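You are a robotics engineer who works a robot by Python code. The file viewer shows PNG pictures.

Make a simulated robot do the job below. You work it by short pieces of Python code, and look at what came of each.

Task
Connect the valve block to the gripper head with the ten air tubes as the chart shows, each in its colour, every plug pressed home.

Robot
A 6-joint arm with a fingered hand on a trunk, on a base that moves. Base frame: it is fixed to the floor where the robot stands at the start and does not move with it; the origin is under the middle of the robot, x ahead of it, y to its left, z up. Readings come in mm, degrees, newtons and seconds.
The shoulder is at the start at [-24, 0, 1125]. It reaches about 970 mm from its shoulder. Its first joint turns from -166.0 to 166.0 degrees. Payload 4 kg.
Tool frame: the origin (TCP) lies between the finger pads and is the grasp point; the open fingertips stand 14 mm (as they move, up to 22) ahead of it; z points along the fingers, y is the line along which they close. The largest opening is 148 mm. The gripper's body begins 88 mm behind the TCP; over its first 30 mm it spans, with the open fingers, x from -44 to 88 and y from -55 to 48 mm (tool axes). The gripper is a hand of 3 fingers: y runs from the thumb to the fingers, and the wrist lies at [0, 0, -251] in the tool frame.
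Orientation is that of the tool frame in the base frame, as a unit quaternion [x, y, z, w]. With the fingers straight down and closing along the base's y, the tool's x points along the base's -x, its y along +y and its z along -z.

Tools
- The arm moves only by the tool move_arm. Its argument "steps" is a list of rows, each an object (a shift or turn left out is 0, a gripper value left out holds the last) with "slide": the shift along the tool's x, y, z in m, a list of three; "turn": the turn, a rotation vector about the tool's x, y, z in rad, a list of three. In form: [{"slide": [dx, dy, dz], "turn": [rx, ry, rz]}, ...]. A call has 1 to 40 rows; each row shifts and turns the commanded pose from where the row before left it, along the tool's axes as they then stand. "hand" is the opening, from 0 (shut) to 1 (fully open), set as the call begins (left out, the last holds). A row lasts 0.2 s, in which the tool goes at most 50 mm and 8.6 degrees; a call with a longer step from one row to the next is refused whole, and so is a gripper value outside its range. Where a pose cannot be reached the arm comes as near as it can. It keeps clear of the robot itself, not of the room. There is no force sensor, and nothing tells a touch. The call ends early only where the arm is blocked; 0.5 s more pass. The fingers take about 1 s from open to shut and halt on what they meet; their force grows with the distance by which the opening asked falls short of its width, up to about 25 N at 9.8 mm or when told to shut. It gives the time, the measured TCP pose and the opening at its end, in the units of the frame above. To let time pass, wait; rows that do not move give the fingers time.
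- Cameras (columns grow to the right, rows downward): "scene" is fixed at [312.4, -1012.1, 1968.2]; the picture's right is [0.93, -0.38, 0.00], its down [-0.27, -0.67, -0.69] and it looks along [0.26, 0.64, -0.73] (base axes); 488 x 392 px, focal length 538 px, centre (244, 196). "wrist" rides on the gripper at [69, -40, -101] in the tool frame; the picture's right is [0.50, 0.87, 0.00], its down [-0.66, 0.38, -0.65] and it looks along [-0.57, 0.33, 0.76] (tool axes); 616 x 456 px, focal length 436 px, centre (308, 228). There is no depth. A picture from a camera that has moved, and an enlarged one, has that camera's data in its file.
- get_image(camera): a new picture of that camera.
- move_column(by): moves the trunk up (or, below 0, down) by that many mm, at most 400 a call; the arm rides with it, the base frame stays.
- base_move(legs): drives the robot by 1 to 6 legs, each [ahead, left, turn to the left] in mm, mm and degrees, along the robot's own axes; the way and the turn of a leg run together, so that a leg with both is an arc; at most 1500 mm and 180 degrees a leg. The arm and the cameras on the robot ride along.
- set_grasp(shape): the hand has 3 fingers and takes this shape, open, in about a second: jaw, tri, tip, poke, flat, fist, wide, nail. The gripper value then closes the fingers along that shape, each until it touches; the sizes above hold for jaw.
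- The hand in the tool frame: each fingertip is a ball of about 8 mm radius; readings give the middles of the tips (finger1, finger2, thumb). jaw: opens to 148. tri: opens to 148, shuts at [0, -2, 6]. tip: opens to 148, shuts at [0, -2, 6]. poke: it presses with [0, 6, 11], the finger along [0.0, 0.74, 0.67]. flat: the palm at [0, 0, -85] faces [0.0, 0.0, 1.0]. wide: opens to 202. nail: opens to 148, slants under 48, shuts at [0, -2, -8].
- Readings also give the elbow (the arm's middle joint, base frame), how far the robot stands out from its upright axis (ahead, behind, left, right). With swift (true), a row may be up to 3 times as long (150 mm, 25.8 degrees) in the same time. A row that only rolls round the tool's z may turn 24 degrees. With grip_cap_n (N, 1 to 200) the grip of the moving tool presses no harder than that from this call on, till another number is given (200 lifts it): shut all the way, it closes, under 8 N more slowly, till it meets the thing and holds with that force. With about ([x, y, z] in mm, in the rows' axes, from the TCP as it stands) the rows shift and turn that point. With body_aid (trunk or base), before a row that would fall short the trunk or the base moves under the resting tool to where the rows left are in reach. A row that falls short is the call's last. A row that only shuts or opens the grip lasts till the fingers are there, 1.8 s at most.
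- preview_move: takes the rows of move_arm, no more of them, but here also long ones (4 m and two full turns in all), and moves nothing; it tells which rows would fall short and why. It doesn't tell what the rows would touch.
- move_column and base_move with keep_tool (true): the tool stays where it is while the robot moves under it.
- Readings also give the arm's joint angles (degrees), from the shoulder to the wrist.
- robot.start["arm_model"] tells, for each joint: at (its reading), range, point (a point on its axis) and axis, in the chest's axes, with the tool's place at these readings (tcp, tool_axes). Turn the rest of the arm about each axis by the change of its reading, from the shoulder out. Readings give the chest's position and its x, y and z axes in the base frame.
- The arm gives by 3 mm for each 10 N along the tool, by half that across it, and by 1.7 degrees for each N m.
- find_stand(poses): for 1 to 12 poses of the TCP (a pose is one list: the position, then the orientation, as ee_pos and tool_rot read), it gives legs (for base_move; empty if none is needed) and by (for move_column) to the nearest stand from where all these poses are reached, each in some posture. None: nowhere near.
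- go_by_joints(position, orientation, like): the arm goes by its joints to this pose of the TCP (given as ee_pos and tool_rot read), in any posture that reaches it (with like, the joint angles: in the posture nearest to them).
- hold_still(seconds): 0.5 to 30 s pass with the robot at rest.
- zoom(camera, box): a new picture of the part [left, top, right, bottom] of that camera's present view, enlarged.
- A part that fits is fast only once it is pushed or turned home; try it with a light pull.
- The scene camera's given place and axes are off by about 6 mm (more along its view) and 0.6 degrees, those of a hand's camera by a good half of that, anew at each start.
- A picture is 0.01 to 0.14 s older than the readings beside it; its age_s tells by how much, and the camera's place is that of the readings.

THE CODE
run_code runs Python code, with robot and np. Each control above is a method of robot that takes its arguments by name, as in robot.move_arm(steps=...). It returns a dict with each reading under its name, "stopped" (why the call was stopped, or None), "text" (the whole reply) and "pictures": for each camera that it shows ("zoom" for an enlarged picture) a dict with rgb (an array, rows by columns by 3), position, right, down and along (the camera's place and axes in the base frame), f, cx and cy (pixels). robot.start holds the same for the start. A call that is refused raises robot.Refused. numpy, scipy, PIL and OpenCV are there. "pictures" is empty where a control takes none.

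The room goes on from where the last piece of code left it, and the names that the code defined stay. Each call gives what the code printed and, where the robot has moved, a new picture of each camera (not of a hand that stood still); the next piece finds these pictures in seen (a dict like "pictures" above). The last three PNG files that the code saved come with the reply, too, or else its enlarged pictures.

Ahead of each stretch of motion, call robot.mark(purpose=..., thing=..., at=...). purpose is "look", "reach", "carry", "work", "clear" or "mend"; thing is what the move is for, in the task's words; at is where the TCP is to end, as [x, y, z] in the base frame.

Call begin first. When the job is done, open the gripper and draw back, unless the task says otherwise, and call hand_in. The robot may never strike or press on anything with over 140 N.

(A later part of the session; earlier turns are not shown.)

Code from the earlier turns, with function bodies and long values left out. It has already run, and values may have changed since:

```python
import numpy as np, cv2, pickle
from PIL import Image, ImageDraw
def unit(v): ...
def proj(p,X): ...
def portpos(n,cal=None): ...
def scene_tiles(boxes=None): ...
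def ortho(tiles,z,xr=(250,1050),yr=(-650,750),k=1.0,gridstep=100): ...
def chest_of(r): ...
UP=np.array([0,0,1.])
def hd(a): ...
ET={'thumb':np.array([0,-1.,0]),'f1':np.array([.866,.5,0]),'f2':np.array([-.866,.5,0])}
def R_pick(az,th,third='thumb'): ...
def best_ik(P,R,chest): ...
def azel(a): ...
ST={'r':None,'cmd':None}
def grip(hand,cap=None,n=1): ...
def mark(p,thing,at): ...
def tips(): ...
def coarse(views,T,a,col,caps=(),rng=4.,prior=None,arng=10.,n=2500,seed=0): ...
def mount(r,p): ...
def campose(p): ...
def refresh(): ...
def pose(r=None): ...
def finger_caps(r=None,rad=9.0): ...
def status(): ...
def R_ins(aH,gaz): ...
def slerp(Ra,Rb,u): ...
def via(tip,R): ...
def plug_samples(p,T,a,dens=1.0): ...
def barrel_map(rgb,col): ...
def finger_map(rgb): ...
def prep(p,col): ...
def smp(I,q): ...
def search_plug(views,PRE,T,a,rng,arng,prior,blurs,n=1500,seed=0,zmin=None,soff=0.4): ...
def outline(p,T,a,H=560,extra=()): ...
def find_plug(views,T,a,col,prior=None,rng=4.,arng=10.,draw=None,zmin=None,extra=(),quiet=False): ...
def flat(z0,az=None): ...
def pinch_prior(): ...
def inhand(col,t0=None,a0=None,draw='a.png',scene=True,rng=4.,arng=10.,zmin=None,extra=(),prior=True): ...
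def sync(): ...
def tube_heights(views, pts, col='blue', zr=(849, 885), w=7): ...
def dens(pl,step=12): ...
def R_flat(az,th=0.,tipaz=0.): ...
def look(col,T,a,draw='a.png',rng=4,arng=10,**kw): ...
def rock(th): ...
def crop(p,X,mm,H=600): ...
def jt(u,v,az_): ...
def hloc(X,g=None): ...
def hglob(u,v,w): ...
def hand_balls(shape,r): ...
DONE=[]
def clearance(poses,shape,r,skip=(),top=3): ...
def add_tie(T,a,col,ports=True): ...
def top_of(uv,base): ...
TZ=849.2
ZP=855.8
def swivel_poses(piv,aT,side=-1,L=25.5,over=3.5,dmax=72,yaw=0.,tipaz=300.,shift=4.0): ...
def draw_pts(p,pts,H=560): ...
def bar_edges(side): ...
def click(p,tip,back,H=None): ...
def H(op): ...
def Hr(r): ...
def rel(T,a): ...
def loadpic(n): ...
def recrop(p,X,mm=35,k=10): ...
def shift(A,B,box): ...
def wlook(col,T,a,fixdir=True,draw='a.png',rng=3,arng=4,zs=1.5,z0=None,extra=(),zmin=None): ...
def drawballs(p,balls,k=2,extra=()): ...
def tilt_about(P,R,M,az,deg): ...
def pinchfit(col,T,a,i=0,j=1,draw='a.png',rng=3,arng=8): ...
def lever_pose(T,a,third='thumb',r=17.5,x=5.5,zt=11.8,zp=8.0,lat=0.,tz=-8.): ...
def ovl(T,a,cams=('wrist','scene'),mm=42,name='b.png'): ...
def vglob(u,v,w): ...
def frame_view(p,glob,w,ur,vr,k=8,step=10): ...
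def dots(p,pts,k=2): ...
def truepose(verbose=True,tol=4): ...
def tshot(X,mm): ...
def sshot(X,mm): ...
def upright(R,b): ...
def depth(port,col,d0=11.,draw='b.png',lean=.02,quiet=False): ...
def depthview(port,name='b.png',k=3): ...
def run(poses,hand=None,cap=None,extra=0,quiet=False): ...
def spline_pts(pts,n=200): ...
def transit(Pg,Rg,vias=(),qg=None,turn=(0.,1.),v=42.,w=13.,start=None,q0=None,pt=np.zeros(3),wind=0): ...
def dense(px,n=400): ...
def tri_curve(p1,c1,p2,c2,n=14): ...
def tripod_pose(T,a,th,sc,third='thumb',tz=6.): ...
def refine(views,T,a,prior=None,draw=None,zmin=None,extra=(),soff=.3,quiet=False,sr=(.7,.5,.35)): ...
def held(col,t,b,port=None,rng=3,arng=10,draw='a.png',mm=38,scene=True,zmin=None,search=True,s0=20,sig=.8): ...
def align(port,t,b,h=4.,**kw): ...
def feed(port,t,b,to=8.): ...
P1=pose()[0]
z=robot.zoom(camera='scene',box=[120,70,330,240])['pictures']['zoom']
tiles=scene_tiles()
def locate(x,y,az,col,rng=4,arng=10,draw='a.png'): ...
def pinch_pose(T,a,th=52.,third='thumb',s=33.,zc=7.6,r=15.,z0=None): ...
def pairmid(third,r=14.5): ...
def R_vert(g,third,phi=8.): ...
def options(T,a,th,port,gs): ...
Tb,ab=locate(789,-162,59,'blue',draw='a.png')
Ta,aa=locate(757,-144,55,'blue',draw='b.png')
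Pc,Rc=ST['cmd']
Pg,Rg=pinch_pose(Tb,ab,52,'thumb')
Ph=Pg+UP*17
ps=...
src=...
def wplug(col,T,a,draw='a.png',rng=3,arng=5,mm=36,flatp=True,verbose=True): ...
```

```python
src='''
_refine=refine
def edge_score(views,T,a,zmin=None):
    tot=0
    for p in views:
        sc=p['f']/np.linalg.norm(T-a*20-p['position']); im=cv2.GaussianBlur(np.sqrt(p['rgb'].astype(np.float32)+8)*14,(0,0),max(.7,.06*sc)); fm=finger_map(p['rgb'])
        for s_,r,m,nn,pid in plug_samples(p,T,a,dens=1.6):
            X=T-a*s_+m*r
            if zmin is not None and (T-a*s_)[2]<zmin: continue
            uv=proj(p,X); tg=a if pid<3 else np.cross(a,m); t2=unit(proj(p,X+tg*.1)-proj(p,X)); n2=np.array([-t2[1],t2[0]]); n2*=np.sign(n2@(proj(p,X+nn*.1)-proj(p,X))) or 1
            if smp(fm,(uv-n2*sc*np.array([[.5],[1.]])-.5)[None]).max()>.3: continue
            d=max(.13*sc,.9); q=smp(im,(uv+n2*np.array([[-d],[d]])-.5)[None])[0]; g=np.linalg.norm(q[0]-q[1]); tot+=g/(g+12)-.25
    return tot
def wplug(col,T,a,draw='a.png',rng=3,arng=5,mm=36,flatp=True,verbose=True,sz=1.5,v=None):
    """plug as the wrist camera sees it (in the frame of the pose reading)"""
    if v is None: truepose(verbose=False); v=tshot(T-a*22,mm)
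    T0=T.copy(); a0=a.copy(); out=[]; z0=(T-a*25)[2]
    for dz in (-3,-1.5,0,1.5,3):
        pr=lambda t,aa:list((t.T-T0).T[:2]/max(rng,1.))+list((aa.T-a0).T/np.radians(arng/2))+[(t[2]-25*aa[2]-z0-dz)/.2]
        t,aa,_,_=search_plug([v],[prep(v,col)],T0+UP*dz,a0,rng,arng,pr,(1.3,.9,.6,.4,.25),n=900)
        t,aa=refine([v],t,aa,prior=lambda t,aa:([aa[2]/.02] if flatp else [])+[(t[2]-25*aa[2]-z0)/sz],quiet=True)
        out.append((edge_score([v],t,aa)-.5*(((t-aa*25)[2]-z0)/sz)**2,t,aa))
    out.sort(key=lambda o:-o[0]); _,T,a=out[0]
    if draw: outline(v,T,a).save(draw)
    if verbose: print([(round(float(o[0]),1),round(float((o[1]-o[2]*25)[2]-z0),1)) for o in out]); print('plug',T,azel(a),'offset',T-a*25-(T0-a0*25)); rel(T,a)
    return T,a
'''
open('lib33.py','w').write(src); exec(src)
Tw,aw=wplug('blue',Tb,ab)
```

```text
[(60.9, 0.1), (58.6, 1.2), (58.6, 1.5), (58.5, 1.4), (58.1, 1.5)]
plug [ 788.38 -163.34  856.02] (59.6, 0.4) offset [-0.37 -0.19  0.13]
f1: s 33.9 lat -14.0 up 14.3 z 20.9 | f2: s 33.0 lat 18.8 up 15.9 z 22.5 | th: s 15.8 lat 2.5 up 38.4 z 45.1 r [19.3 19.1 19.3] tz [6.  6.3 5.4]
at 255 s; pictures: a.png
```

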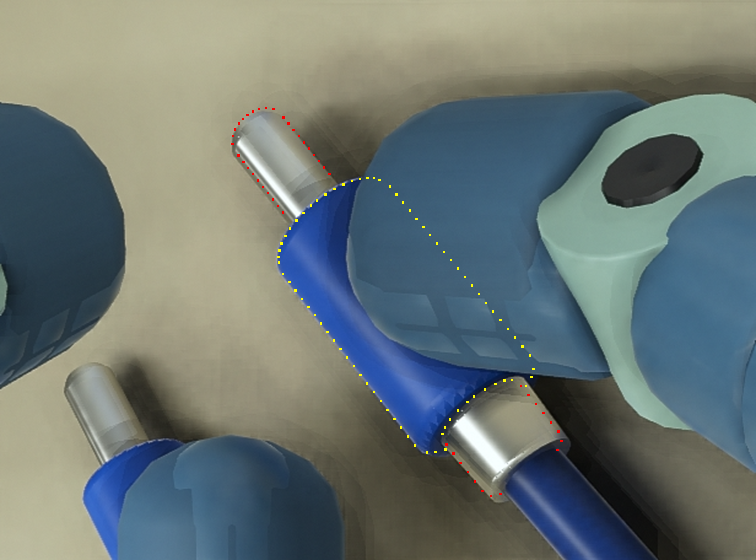

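```python
import inspect, os
import glob
os.chdir('/workdir/runs/start0')
files=['lib.py']+['lib%d.py'%i for i in range(2,34)]
defs={}
import ast
for fn in files:
    if not os.path.exists(fn): continue
    src=open(fn).read()
    try: tr=ast.parse(src)
    except Exception as e: print(fn,e); continue
    for n in tr.body:
        if isinstance(n,ast.FunctionDef):
            defs[n.name]=(fn,ast.get_source_segment(src,n))
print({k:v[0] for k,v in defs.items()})
def show(*ns):
    for n in ns: print('#',defs[n][0]); print(defs[n][1])
show('pose','run','go','transit','grip','H','Hr','pinch_pose','pairmid','tripod_pose')
```

```text
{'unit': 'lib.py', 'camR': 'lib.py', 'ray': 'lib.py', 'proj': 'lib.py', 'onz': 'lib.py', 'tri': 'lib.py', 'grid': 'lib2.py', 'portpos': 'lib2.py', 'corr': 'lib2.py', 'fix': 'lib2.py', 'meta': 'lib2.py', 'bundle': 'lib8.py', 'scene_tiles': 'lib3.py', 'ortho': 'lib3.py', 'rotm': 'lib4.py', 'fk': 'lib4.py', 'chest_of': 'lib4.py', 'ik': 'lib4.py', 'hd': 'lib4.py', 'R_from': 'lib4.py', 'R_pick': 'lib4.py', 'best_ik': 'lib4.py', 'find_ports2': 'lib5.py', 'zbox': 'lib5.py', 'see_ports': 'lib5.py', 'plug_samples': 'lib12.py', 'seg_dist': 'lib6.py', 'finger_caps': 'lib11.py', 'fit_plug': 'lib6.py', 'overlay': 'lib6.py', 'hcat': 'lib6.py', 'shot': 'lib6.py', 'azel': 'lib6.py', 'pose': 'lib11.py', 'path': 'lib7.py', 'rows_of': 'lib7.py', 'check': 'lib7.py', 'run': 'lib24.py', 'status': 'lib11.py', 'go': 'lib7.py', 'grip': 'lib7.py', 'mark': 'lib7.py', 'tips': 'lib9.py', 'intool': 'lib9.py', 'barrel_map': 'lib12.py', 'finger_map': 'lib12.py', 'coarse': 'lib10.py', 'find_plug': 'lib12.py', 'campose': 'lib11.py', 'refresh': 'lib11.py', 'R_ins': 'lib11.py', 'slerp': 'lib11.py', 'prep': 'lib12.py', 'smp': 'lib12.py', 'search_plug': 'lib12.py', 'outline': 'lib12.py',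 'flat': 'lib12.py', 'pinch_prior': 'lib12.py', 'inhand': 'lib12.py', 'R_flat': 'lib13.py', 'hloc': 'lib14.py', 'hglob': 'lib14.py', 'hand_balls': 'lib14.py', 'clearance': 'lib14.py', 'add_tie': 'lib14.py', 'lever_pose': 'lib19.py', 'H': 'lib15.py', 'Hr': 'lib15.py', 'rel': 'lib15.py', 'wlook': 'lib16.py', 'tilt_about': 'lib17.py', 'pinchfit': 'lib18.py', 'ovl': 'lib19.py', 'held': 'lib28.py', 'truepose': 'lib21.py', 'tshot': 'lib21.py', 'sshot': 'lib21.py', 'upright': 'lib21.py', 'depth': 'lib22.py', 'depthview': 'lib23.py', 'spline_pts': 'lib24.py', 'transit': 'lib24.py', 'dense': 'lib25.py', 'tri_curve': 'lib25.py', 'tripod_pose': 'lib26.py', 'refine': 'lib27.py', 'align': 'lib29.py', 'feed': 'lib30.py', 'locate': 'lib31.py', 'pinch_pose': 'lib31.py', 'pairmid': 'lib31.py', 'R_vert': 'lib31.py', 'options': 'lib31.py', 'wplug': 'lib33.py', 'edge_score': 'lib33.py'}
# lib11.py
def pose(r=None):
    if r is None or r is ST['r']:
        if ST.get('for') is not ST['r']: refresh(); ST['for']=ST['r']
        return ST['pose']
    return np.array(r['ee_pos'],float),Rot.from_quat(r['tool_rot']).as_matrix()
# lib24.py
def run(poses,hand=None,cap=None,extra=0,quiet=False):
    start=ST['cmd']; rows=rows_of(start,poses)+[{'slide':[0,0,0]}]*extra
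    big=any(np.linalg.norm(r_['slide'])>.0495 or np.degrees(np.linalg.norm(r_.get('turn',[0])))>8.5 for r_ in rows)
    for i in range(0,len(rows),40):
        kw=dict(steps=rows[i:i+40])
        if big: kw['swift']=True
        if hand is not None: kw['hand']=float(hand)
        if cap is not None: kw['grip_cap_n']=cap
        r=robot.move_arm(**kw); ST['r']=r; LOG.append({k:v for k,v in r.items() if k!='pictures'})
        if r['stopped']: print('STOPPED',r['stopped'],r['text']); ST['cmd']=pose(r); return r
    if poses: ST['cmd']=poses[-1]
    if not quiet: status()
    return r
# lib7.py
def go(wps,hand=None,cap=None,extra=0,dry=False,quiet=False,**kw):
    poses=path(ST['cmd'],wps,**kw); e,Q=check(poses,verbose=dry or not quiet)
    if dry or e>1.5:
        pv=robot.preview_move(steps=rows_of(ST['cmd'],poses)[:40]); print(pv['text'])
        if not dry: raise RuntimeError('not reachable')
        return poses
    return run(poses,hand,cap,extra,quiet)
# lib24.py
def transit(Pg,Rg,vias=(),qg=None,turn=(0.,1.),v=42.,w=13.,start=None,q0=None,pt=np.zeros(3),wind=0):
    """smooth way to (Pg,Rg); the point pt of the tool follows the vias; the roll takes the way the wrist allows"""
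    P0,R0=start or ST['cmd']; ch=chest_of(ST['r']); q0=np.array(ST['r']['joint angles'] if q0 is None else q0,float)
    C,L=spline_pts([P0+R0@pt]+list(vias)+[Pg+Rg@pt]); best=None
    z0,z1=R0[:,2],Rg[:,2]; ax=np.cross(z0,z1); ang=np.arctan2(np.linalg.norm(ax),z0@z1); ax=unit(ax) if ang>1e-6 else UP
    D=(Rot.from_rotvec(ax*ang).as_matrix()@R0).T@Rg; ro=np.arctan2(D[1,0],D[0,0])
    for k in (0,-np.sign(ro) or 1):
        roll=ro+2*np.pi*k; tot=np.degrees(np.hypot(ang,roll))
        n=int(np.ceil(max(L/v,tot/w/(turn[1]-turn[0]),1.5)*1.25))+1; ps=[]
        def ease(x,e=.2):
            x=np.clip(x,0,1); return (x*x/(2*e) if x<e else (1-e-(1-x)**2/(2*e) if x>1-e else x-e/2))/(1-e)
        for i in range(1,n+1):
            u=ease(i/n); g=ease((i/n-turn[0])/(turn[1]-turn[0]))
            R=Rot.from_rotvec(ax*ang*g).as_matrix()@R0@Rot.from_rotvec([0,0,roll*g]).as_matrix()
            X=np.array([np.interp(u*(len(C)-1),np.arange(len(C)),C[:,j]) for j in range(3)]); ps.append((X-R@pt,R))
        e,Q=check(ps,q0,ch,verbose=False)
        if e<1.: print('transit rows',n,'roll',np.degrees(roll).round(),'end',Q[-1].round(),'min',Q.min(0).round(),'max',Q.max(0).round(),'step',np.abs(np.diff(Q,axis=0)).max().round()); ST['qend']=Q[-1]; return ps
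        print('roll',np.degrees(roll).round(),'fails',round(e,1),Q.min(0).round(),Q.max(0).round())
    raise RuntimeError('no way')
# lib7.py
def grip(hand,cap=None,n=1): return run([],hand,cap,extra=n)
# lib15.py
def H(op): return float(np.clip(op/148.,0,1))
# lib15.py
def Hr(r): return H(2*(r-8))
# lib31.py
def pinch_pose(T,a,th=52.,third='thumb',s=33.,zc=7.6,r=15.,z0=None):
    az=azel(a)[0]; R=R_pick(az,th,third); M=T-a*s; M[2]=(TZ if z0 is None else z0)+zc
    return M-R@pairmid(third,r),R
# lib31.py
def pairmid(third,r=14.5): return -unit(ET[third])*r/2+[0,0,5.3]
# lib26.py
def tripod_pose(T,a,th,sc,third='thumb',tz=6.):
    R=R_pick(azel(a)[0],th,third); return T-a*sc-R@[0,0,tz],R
at 255 s; pictures: none, as the robot has not moved
```

```python
show('R_pick','R_from','R_ins','R_vert','tilt_about','held','wplug','locate','align','feed','options','clearance','hand_balls','rel','tshot','sshot','truepose','depthview','depth','path','status','mark')
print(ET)
```

```text
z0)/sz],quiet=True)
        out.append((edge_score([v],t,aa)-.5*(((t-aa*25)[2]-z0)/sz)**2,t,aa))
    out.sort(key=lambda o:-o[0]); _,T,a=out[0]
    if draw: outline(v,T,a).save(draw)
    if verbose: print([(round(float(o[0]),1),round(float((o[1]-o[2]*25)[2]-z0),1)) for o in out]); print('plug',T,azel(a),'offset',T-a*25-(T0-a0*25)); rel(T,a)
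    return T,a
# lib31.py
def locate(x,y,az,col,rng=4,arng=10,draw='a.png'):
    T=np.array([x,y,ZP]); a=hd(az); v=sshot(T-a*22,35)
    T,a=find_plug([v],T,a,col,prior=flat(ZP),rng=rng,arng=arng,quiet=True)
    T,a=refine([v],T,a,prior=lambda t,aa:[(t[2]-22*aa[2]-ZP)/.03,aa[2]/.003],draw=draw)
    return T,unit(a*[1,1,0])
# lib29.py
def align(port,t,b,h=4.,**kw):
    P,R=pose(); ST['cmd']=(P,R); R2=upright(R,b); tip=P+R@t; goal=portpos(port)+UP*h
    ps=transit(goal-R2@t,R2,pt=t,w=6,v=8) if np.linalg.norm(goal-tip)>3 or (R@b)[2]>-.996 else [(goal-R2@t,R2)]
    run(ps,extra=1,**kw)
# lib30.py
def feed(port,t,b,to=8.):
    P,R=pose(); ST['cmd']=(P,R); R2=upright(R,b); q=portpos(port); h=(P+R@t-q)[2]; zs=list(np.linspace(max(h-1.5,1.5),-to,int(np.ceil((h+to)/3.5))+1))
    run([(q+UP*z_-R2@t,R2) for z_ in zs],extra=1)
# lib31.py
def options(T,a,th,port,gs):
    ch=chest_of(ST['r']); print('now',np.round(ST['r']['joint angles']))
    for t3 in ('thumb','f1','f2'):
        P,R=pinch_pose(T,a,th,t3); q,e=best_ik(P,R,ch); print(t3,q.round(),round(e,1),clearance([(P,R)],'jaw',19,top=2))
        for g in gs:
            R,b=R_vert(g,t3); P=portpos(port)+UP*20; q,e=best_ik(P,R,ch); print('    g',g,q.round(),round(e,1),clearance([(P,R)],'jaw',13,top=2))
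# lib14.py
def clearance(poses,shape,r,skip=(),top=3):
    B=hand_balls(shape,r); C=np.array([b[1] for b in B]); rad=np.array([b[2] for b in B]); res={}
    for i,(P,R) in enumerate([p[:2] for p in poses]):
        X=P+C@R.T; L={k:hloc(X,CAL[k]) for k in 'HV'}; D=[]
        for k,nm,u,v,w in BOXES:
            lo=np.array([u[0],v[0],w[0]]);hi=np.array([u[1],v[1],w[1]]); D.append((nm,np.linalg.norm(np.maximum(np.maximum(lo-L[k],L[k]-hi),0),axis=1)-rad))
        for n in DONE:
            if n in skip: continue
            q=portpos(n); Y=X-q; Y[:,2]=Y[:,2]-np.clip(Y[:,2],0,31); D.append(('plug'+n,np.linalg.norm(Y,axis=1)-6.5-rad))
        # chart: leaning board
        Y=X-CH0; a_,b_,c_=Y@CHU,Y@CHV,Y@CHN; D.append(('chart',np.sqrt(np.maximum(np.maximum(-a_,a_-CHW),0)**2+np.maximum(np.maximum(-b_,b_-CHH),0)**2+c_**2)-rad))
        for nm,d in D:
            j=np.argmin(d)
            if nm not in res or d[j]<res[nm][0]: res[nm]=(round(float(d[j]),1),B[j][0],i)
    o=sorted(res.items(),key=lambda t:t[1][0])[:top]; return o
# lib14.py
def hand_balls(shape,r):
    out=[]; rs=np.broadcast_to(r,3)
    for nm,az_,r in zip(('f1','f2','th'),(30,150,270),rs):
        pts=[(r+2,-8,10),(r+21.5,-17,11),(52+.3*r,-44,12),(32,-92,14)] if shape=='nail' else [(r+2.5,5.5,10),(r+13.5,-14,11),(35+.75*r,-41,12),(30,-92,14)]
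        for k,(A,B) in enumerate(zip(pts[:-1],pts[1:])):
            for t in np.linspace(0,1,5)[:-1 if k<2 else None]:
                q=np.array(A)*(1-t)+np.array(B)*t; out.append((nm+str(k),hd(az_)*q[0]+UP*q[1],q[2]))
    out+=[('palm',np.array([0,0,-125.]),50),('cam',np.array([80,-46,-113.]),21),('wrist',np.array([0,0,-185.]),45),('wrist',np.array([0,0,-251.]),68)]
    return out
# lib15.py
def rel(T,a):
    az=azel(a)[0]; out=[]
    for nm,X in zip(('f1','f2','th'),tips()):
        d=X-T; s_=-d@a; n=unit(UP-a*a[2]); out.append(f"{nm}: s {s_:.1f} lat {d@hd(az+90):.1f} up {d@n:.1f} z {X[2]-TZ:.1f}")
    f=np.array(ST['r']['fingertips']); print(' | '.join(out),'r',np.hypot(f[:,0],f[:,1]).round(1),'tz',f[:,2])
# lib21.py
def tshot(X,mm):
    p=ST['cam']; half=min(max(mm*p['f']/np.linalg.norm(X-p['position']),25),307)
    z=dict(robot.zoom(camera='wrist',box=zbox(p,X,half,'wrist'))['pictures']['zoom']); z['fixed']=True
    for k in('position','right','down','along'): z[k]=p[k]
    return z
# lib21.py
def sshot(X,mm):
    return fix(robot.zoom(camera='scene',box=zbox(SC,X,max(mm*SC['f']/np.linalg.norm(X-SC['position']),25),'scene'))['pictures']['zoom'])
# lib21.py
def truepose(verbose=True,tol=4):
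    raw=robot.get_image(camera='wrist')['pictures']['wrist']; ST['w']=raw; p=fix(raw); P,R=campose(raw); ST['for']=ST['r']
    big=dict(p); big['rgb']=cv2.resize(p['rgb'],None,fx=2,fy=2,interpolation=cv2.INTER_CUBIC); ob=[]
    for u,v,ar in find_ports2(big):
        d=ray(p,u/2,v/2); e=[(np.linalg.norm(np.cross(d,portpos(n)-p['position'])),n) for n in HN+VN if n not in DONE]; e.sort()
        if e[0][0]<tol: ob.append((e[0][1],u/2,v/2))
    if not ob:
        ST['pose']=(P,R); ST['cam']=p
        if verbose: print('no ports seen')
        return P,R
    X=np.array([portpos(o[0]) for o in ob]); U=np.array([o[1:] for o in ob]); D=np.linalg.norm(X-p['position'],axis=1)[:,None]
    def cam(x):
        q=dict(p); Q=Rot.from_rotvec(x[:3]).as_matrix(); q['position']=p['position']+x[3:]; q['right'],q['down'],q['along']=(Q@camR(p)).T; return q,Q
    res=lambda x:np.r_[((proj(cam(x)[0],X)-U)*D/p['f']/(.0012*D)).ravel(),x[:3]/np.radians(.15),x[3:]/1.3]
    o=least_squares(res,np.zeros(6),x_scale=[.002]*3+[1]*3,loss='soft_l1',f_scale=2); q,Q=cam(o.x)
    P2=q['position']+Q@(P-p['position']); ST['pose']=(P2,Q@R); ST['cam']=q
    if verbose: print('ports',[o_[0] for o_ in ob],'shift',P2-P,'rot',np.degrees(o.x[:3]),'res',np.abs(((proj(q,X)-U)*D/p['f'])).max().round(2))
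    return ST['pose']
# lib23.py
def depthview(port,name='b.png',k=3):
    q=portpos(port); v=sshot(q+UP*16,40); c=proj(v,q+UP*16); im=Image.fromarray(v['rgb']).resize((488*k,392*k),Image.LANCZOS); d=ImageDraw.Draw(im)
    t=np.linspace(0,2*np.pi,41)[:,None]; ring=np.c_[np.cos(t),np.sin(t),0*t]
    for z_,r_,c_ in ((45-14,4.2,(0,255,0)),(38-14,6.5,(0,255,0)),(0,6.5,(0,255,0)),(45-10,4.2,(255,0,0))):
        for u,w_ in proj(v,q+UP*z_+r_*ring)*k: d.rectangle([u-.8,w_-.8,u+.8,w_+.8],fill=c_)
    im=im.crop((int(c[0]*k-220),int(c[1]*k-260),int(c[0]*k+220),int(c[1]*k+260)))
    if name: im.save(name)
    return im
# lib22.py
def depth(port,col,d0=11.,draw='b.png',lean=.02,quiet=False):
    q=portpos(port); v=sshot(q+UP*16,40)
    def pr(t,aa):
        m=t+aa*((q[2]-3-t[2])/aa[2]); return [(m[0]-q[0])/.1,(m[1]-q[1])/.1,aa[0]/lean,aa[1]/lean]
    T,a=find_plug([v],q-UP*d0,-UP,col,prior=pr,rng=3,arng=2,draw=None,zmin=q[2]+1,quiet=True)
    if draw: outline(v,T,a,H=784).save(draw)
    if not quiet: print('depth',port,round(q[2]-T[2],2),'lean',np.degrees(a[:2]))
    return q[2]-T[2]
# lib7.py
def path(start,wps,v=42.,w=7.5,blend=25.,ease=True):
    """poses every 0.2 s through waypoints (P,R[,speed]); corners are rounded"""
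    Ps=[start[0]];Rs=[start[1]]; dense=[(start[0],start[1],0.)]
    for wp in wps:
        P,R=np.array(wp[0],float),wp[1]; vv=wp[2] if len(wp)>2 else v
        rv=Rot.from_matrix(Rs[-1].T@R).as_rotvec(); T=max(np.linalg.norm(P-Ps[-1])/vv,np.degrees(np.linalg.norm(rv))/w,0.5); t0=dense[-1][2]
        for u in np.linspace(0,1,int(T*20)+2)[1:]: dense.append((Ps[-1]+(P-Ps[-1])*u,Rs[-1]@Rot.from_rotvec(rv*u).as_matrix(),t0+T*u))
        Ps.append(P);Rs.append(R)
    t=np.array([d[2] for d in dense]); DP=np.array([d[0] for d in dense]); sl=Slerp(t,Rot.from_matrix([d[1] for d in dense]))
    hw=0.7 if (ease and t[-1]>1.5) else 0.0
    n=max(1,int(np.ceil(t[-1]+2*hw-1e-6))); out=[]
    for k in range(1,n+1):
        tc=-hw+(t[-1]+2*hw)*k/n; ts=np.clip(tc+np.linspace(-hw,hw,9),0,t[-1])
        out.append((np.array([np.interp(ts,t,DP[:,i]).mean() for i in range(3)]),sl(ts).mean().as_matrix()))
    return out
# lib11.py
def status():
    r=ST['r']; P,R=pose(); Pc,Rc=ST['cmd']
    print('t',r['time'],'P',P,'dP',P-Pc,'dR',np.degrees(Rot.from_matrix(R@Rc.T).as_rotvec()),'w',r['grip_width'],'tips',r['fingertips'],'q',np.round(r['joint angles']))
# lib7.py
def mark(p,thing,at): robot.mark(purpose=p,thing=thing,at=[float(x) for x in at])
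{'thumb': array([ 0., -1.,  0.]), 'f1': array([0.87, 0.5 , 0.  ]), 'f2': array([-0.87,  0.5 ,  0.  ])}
at 255 s; pictures: none, as the robot has not moved
```

```python
from PIL import Image
s=robot.get_image(camera='scene'); w=robot.get_image(camera='wrist')
Image.fromarray(s['pictures']['scene']['rgb']).resize((976,784),Image.LANCZOS).save('a.png')
Image.fromarray(w['pictures']['wrist']['rgb']).resize((1232,912),Image.LANCZOS).save('b.png')
show('scene_tiles','ortho','lever_pose','pinchfit','shot')
tiles=scene_tiles()
```

```text
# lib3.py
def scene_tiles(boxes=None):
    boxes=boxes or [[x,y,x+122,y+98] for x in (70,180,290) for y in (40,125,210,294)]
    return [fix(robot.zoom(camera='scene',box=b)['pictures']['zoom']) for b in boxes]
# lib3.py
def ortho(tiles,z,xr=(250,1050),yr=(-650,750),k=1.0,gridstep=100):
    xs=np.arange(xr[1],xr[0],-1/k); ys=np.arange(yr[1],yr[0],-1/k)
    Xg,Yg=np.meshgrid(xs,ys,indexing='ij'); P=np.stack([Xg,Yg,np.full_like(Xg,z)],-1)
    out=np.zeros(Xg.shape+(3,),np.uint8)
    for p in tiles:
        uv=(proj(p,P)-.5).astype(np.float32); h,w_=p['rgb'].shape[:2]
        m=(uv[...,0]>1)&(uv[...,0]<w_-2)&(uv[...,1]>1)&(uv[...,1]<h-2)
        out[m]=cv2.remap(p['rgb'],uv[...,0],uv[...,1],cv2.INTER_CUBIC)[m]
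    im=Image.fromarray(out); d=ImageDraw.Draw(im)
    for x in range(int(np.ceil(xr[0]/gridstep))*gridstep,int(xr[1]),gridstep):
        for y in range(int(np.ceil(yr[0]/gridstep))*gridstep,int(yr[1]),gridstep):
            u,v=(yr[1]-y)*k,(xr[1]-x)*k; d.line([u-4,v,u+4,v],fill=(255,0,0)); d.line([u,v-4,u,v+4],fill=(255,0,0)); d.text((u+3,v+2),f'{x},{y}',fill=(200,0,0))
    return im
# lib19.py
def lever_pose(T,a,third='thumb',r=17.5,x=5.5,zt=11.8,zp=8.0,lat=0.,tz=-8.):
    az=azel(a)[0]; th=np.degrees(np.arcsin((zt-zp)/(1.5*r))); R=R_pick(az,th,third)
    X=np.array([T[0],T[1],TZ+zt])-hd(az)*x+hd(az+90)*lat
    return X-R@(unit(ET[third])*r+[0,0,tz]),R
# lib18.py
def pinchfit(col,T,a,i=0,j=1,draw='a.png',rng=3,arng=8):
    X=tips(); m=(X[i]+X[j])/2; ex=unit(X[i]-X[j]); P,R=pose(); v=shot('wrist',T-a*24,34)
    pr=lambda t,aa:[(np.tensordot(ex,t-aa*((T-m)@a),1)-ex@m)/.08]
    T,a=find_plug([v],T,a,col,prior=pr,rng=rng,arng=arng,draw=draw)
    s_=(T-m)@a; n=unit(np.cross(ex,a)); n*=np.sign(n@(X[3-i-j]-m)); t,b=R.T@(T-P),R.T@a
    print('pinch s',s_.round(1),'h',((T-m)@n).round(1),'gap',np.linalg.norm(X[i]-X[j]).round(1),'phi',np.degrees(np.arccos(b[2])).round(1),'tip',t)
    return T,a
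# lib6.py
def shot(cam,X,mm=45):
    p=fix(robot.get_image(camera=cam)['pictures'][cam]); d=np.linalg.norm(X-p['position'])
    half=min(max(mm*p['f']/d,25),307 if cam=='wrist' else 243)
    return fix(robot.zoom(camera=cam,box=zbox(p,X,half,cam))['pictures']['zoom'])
at 255 s; pictures: a.png, b.png
```

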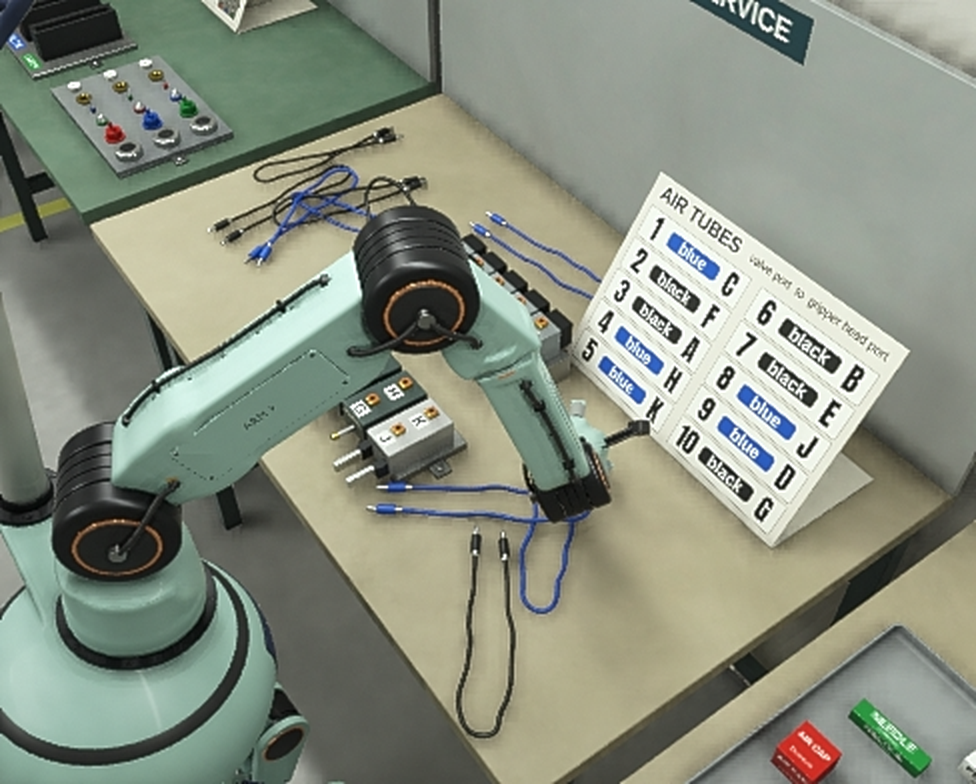

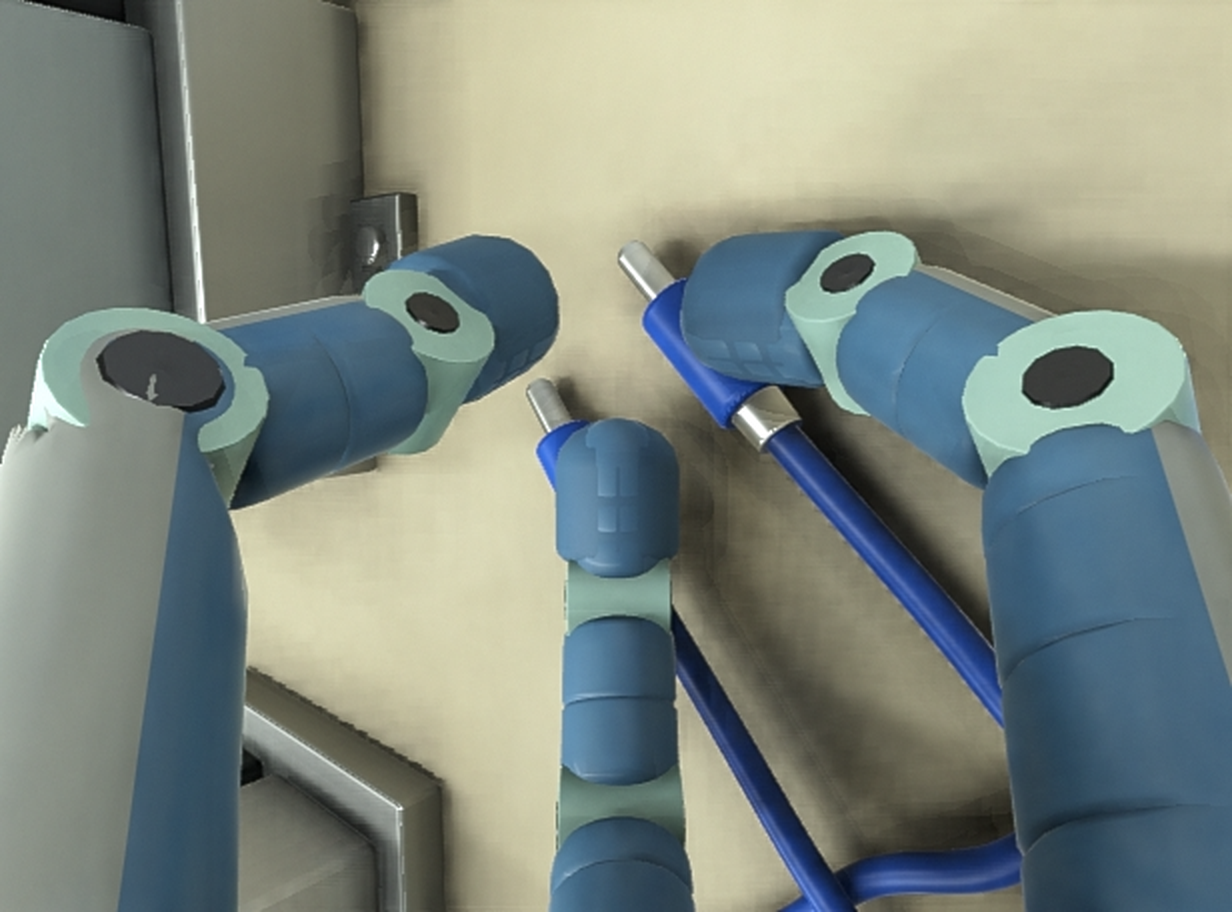

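```python
show('R_pick','R_from','R_ins','R_vert','tilt_about','held','upright','refine','tips')
print(Tw,azel(aw)); rel(Tw,aw)
```

```text
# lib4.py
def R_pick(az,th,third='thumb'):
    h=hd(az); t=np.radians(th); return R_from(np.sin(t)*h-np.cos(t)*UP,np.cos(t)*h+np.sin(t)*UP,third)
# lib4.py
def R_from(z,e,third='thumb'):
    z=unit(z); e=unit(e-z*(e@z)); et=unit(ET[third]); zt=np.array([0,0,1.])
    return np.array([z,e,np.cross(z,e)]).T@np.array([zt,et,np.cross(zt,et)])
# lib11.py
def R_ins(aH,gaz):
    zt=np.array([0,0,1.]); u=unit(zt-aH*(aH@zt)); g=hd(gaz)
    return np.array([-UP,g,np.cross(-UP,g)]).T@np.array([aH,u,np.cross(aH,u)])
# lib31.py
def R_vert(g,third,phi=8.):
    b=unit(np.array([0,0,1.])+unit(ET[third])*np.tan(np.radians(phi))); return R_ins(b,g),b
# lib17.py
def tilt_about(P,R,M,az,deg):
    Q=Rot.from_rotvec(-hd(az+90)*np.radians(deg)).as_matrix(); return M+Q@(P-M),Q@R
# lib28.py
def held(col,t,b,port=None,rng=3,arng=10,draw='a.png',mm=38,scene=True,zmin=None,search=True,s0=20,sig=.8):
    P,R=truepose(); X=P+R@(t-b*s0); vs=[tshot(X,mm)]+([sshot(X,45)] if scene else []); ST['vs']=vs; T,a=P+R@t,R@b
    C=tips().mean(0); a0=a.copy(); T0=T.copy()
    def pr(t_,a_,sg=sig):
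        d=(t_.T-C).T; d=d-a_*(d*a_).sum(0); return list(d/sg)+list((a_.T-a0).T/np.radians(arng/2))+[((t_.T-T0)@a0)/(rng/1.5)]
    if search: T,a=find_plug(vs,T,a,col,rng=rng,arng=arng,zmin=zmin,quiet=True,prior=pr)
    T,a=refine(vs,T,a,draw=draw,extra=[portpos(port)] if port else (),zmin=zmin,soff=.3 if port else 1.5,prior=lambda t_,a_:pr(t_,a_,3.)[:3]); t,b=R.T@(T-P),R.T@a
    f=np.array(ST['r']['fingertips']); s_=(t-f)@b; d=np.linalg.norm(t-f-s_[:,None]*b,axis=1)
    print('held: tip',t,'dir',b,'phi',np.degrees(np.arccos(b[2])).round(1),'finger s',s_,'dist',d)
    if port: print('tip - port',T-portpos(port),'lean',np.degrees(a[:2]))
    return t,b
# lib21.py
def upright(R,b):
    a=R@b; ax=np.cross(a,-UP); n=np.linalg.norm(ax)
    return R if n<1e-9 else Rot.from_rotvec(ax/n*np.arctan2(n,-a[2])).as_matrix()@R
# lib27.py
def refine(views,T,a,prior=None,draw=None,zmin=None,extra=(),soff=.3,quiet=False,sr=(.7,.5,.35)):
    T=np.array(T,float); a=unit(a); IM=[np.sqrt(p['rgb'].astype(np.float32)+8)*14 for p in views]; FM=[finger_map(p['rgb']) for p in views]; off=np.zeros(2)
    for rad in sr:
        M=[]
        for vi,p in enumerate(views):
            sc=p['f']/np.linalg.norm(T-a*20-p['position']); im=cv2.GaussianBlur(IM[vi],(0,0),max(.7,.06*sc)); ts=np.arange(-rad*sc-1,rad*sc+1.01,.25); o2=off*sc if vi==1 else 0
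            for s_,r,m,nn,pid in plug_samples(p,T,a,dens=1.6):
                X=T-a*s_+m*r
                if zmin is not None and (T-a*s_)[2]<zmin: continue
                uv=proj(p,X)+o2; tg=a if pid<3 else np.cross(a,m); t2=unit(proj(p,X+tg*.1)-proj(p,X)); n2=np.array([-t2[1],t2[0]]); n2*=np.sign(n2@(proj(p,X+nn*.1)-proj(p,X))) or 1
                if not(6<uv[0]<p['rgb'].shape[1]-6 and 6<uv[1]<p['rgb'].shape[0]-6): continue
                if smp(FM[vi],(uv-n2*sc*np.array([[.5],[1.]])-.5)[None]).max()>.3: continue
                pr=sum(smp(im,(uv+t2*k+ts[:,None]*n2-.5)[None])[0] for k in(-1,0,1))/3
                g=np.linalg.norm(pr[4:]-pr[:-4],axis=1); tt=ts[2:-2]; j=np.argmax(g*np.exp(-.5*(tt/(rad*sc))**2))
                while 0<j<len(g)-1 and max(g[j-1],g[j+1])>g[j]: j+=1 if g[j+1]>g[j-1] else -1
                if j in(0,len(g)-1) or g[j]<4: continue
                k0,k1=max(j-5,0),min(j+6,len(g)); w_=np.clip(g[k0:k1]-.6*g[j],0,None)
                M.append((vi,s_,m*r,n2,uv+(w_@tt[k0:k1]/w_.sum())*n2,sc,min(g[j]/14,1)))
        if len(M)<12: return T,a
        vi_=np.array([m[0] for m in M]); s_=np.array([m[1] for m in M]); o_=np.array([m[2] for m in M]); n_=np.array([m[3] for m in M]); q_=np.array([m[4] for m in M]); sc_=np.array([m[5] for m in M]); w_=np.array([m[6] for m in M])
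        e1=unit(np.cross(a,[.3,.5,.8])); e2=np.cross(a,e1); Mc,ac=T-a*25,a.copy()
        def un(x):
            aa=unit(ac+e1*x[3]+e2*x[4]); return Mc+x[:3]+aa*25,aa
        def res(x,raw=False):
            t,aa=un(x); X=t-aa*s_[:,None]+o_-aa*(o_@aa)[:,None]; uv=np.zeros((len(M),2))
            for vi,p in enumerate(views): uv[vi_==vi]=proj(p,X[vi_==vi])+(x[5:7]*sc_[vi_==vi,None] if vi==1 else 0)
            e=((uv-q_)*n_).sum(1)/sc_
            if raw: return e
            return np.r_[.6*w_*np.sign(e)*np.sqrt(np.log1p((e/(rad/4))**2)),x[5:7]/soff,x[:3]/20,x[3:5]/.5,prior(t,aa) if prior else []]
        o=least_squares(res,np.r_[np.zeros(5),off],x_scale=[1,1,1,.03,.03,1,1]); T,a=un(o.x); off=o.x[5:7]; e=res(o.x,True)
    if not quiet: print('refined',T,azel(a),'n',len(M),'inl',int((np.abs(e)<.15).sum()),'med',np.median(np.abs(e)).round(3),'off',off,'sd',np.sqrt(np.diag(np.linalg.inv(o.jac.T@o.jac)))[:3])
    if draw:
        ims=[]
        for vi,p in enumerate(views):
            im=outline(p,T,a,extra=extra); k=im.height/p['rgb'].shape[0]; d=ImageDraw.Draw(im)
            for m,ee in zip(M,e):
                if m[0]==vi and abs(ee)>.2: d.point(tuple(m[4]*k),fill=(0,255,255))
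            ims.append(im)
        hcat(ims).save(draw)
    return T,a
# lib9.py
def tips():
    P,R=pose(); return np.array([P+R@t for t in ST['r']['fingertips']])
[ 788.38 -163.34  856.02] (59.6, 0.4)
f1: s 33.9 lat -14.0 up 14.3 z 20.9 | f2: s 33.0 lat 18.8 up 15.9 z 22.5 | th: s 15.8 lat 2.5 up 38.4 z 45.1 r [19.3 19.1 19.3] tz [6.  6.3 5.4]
at 255 s; pictures: none, as the robot has not moved
```

```python
ST['cmd']=pose()
Pg,Rg=pinch_pose(Tw,aw,52,'thumb')
print(Pg-ST['cmd'][0])
mark('reach','blue tube plug (9-D)',Pg)
run([(Pg+UP*8,Rg),(Pg+UP*2.5,Rg),(Pg,Rg)],extra=1)
rel(Tw,aw)
grip(H(11),cap=5,n=2)
rel(Tw,aw)
T1,a1=pinchfit('blue',Tw,aw)
```

```text
[  1.52  -1.27 -16.5 ]
t 256.0 P [ 771.79 -191.1   866.94] dP [-0.13  0.34  0.97] dR [ 0.12 -0.06  0.11] w 22.7 tips [[16.3, 7.9, 4.7], [-16.2, 7.0, 4.8], [-0.2, -19.3, 5.4]] q [ 22.  44.   0. 111.  96.  50.  24.]
f1: s 33.4 lat -16.0 up 2.0 z 8.6 | f2: s 32.8 lat 16.5 up 2.7 z 9.3 | th: s 16.1 lat 0.5 up 22.9 z 29.7 r [18.1 17.6 19.3] tz [4.7 4.8 5.4]
t 257.2 P [ 770.8  -191.09  865.33] dP [-1.13  0.35 -0.65] dR [ 0.1  -0.02  0.2 ] w 10.3 tips [[13.0, 6.0, 5.9], [-13.0, 5.9, 6.0], [-0.3, -13.3, 6.5]] q [ 22.  44.   0. 111.  96.  50.  24.]
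f1: s 31.8 lat -11.9 up 1.1 z 7.8 | f2: s 31.7 lat 14.1 up 1.2 z 7.8 | th: s 19.4 lat 1.5 up 15.9 z 22.6 r [14.3 14.3 13.3] tz [5.9 6.  6.5]
plug [ 786.9  -162.74  853.89] (60.4, -0.3) scores [25.68 25.67 25.67] spread [0.01 0.02] off [ 0. -0.]
pinch s 31.6 h -2.9 gap 26.0 phi 37.6 tip [ -0.34 -11.01  32.75]
at 257 s; pictures: scene, wrist, a.png
```

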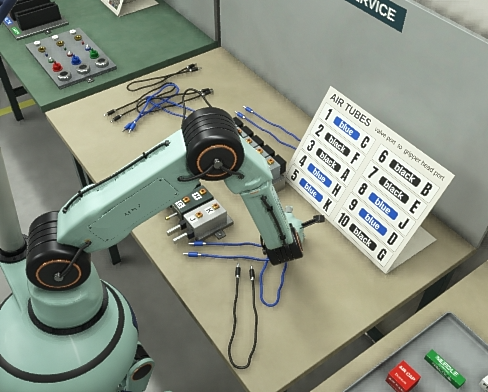

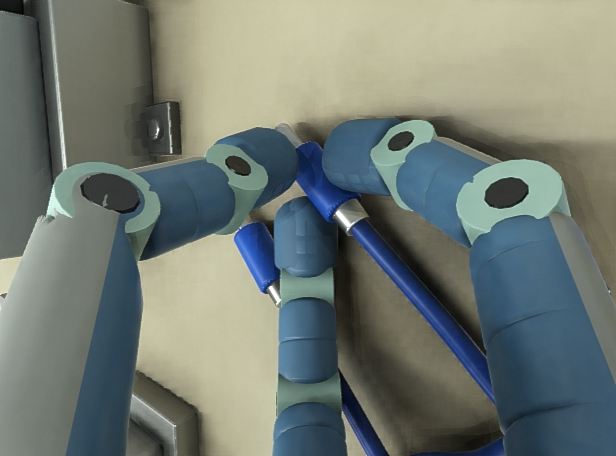

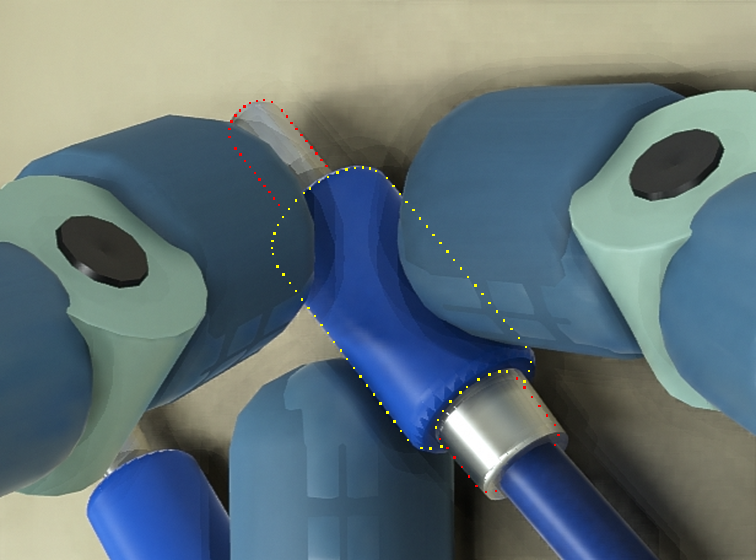

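```python
show('wplug')
Ta2,aa2=wplug('blue',Ta,aa)
print(Ta,azel(aa))
```

```text
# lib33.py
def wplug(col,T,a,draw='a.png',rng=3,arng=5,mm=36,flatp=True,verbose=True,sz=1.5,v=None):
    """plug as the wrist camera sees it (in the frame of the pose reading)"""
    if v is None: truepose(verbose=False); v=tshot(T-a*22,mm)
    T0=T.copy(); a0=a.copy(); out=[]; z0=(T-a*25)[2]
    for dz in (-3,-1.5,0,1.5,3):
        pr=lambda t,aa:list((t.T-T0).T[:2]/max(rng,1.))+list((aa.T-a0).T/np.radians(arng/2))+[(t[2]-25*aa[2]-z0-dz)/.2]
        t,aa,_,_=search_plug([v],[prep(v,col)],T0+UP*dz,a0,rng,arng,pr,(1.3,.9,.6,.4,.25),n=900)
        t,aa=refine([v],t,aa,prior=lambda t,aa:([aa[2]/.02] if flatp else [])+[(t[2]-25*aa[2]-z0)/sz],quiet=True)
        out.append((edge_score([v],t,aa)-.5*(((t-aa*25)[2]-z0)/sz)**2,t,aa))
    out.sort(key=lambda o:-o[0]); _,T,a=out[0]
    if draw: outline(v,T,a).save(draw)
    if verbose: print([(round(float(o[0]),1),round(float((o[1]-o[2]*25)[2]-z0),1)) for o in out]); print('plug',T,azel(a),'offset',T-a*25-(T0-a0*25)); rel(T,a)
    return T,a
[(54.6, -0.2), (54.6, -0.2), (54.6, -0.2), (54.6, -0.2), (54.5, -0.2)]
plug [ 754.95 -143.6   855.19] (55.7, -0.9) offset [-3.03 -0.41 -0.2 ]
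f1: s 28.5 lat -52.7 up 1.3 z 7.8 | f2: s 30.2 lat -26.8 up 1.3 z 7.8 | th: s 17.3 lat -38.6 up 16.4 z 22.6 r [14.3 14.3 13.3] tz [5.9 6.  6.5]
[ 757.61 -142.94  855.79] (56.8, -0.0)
at 257 s; pictures: a.png
```

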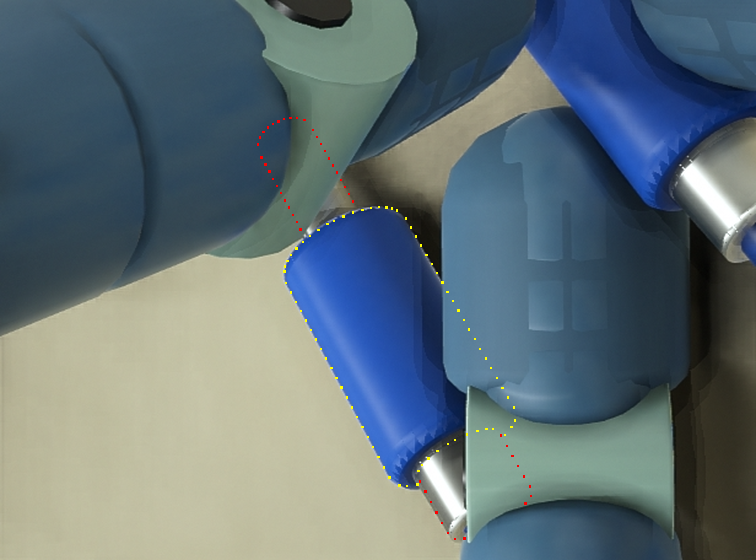

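```python
P,R=pose(); X=tips(); m=(X[0]+X[1])/2
goal=Ta2-aa2*27; d=goal-m; d[2]=0; print(d)
Pc,Rc=ST['cmd']; Pc=P.copy()
t1,b1=R.T@(T1-P),R.T@a1
ps=[(Pc+d*f+UP*z,Rc) for f,z in ((0.0,4),(0.03,11),(0.14,17.5),(0.4,20.5),(0.72,20.5),(0.93,19.5),(1,18))]
mark('carry','blue tube plug (9-D)',ps[-1][0])
run(ps,extra=1)
P,R=pose()
T1,a1=pinchfit('blue',P+R@t1,R@b1)
```

```text
[-31.57  24.28   0.  ]
t 259.2 P [ 739.52 -165.67  882.06] dP [ 0.29  1.14 -1.26] dR [0.14 0.12 0.1 ] w 11.3 tips [[12.2, 6.4, 6.3], [-12.0, 6.4, 5.8], [-0.3, -13.3, 6.5]] q [ 20.  39.   0. 119. 101.  50.  20.]
plug [ 752.22 -137.05  876.29] (66.1, 11.5) scores [16.11 16.11 16.1 ] spread [0.07 0.06] off [ 0. -0.]
pinch s 30.5 h -3.1 gap 24.2 phi 49.8 tip [ -3.46 -14.57  28.09]
at 259 s; pictures: scene, wrist, a.png
```

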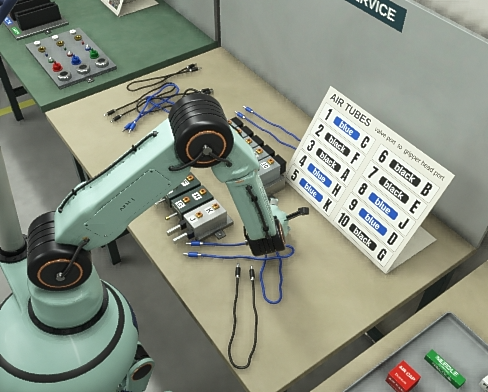

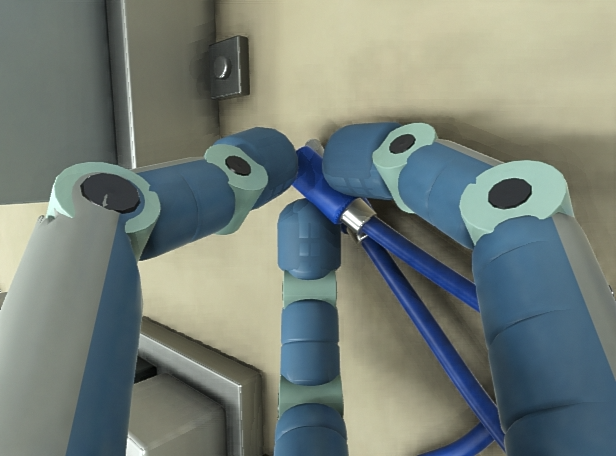

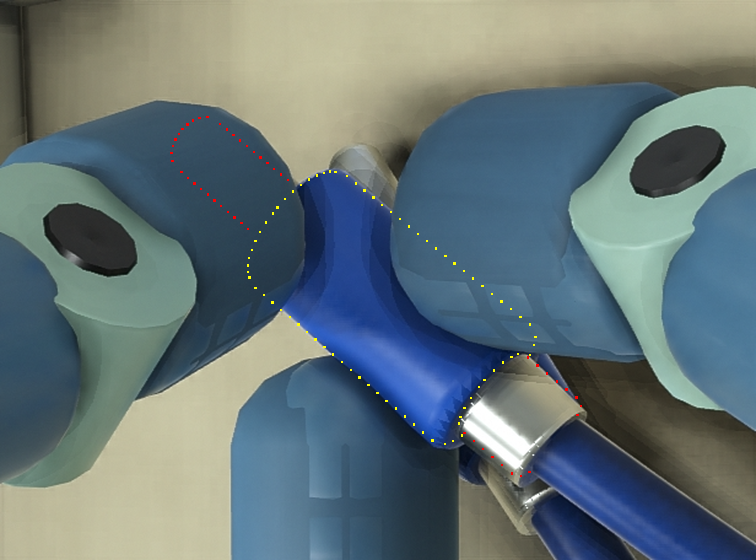

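```python
truepose(verbose=False)
v=tshot(Ta2-aa2*25,42)
outline(v,Ta2,aa2,H=900).save('a.png')
rel(Ta2,aa2)
v2=sshot(Ta2-aa2*25,60)
outline(v2,Ta2,aa2,H=784).save('b.png')
```

```text
f1: s 25.3 lat -11.8 up 17.5 z 23.9 | f2: s 27.4 lat 12.4 up 17.9 z 24.3 | th: s 14.2 lat 1.5 up 33.1 z 39.4 r [13.8 13.6 13.3] tz [6.3 5.8 6.5]
at 259 s; pictures: a.png, b.png
```

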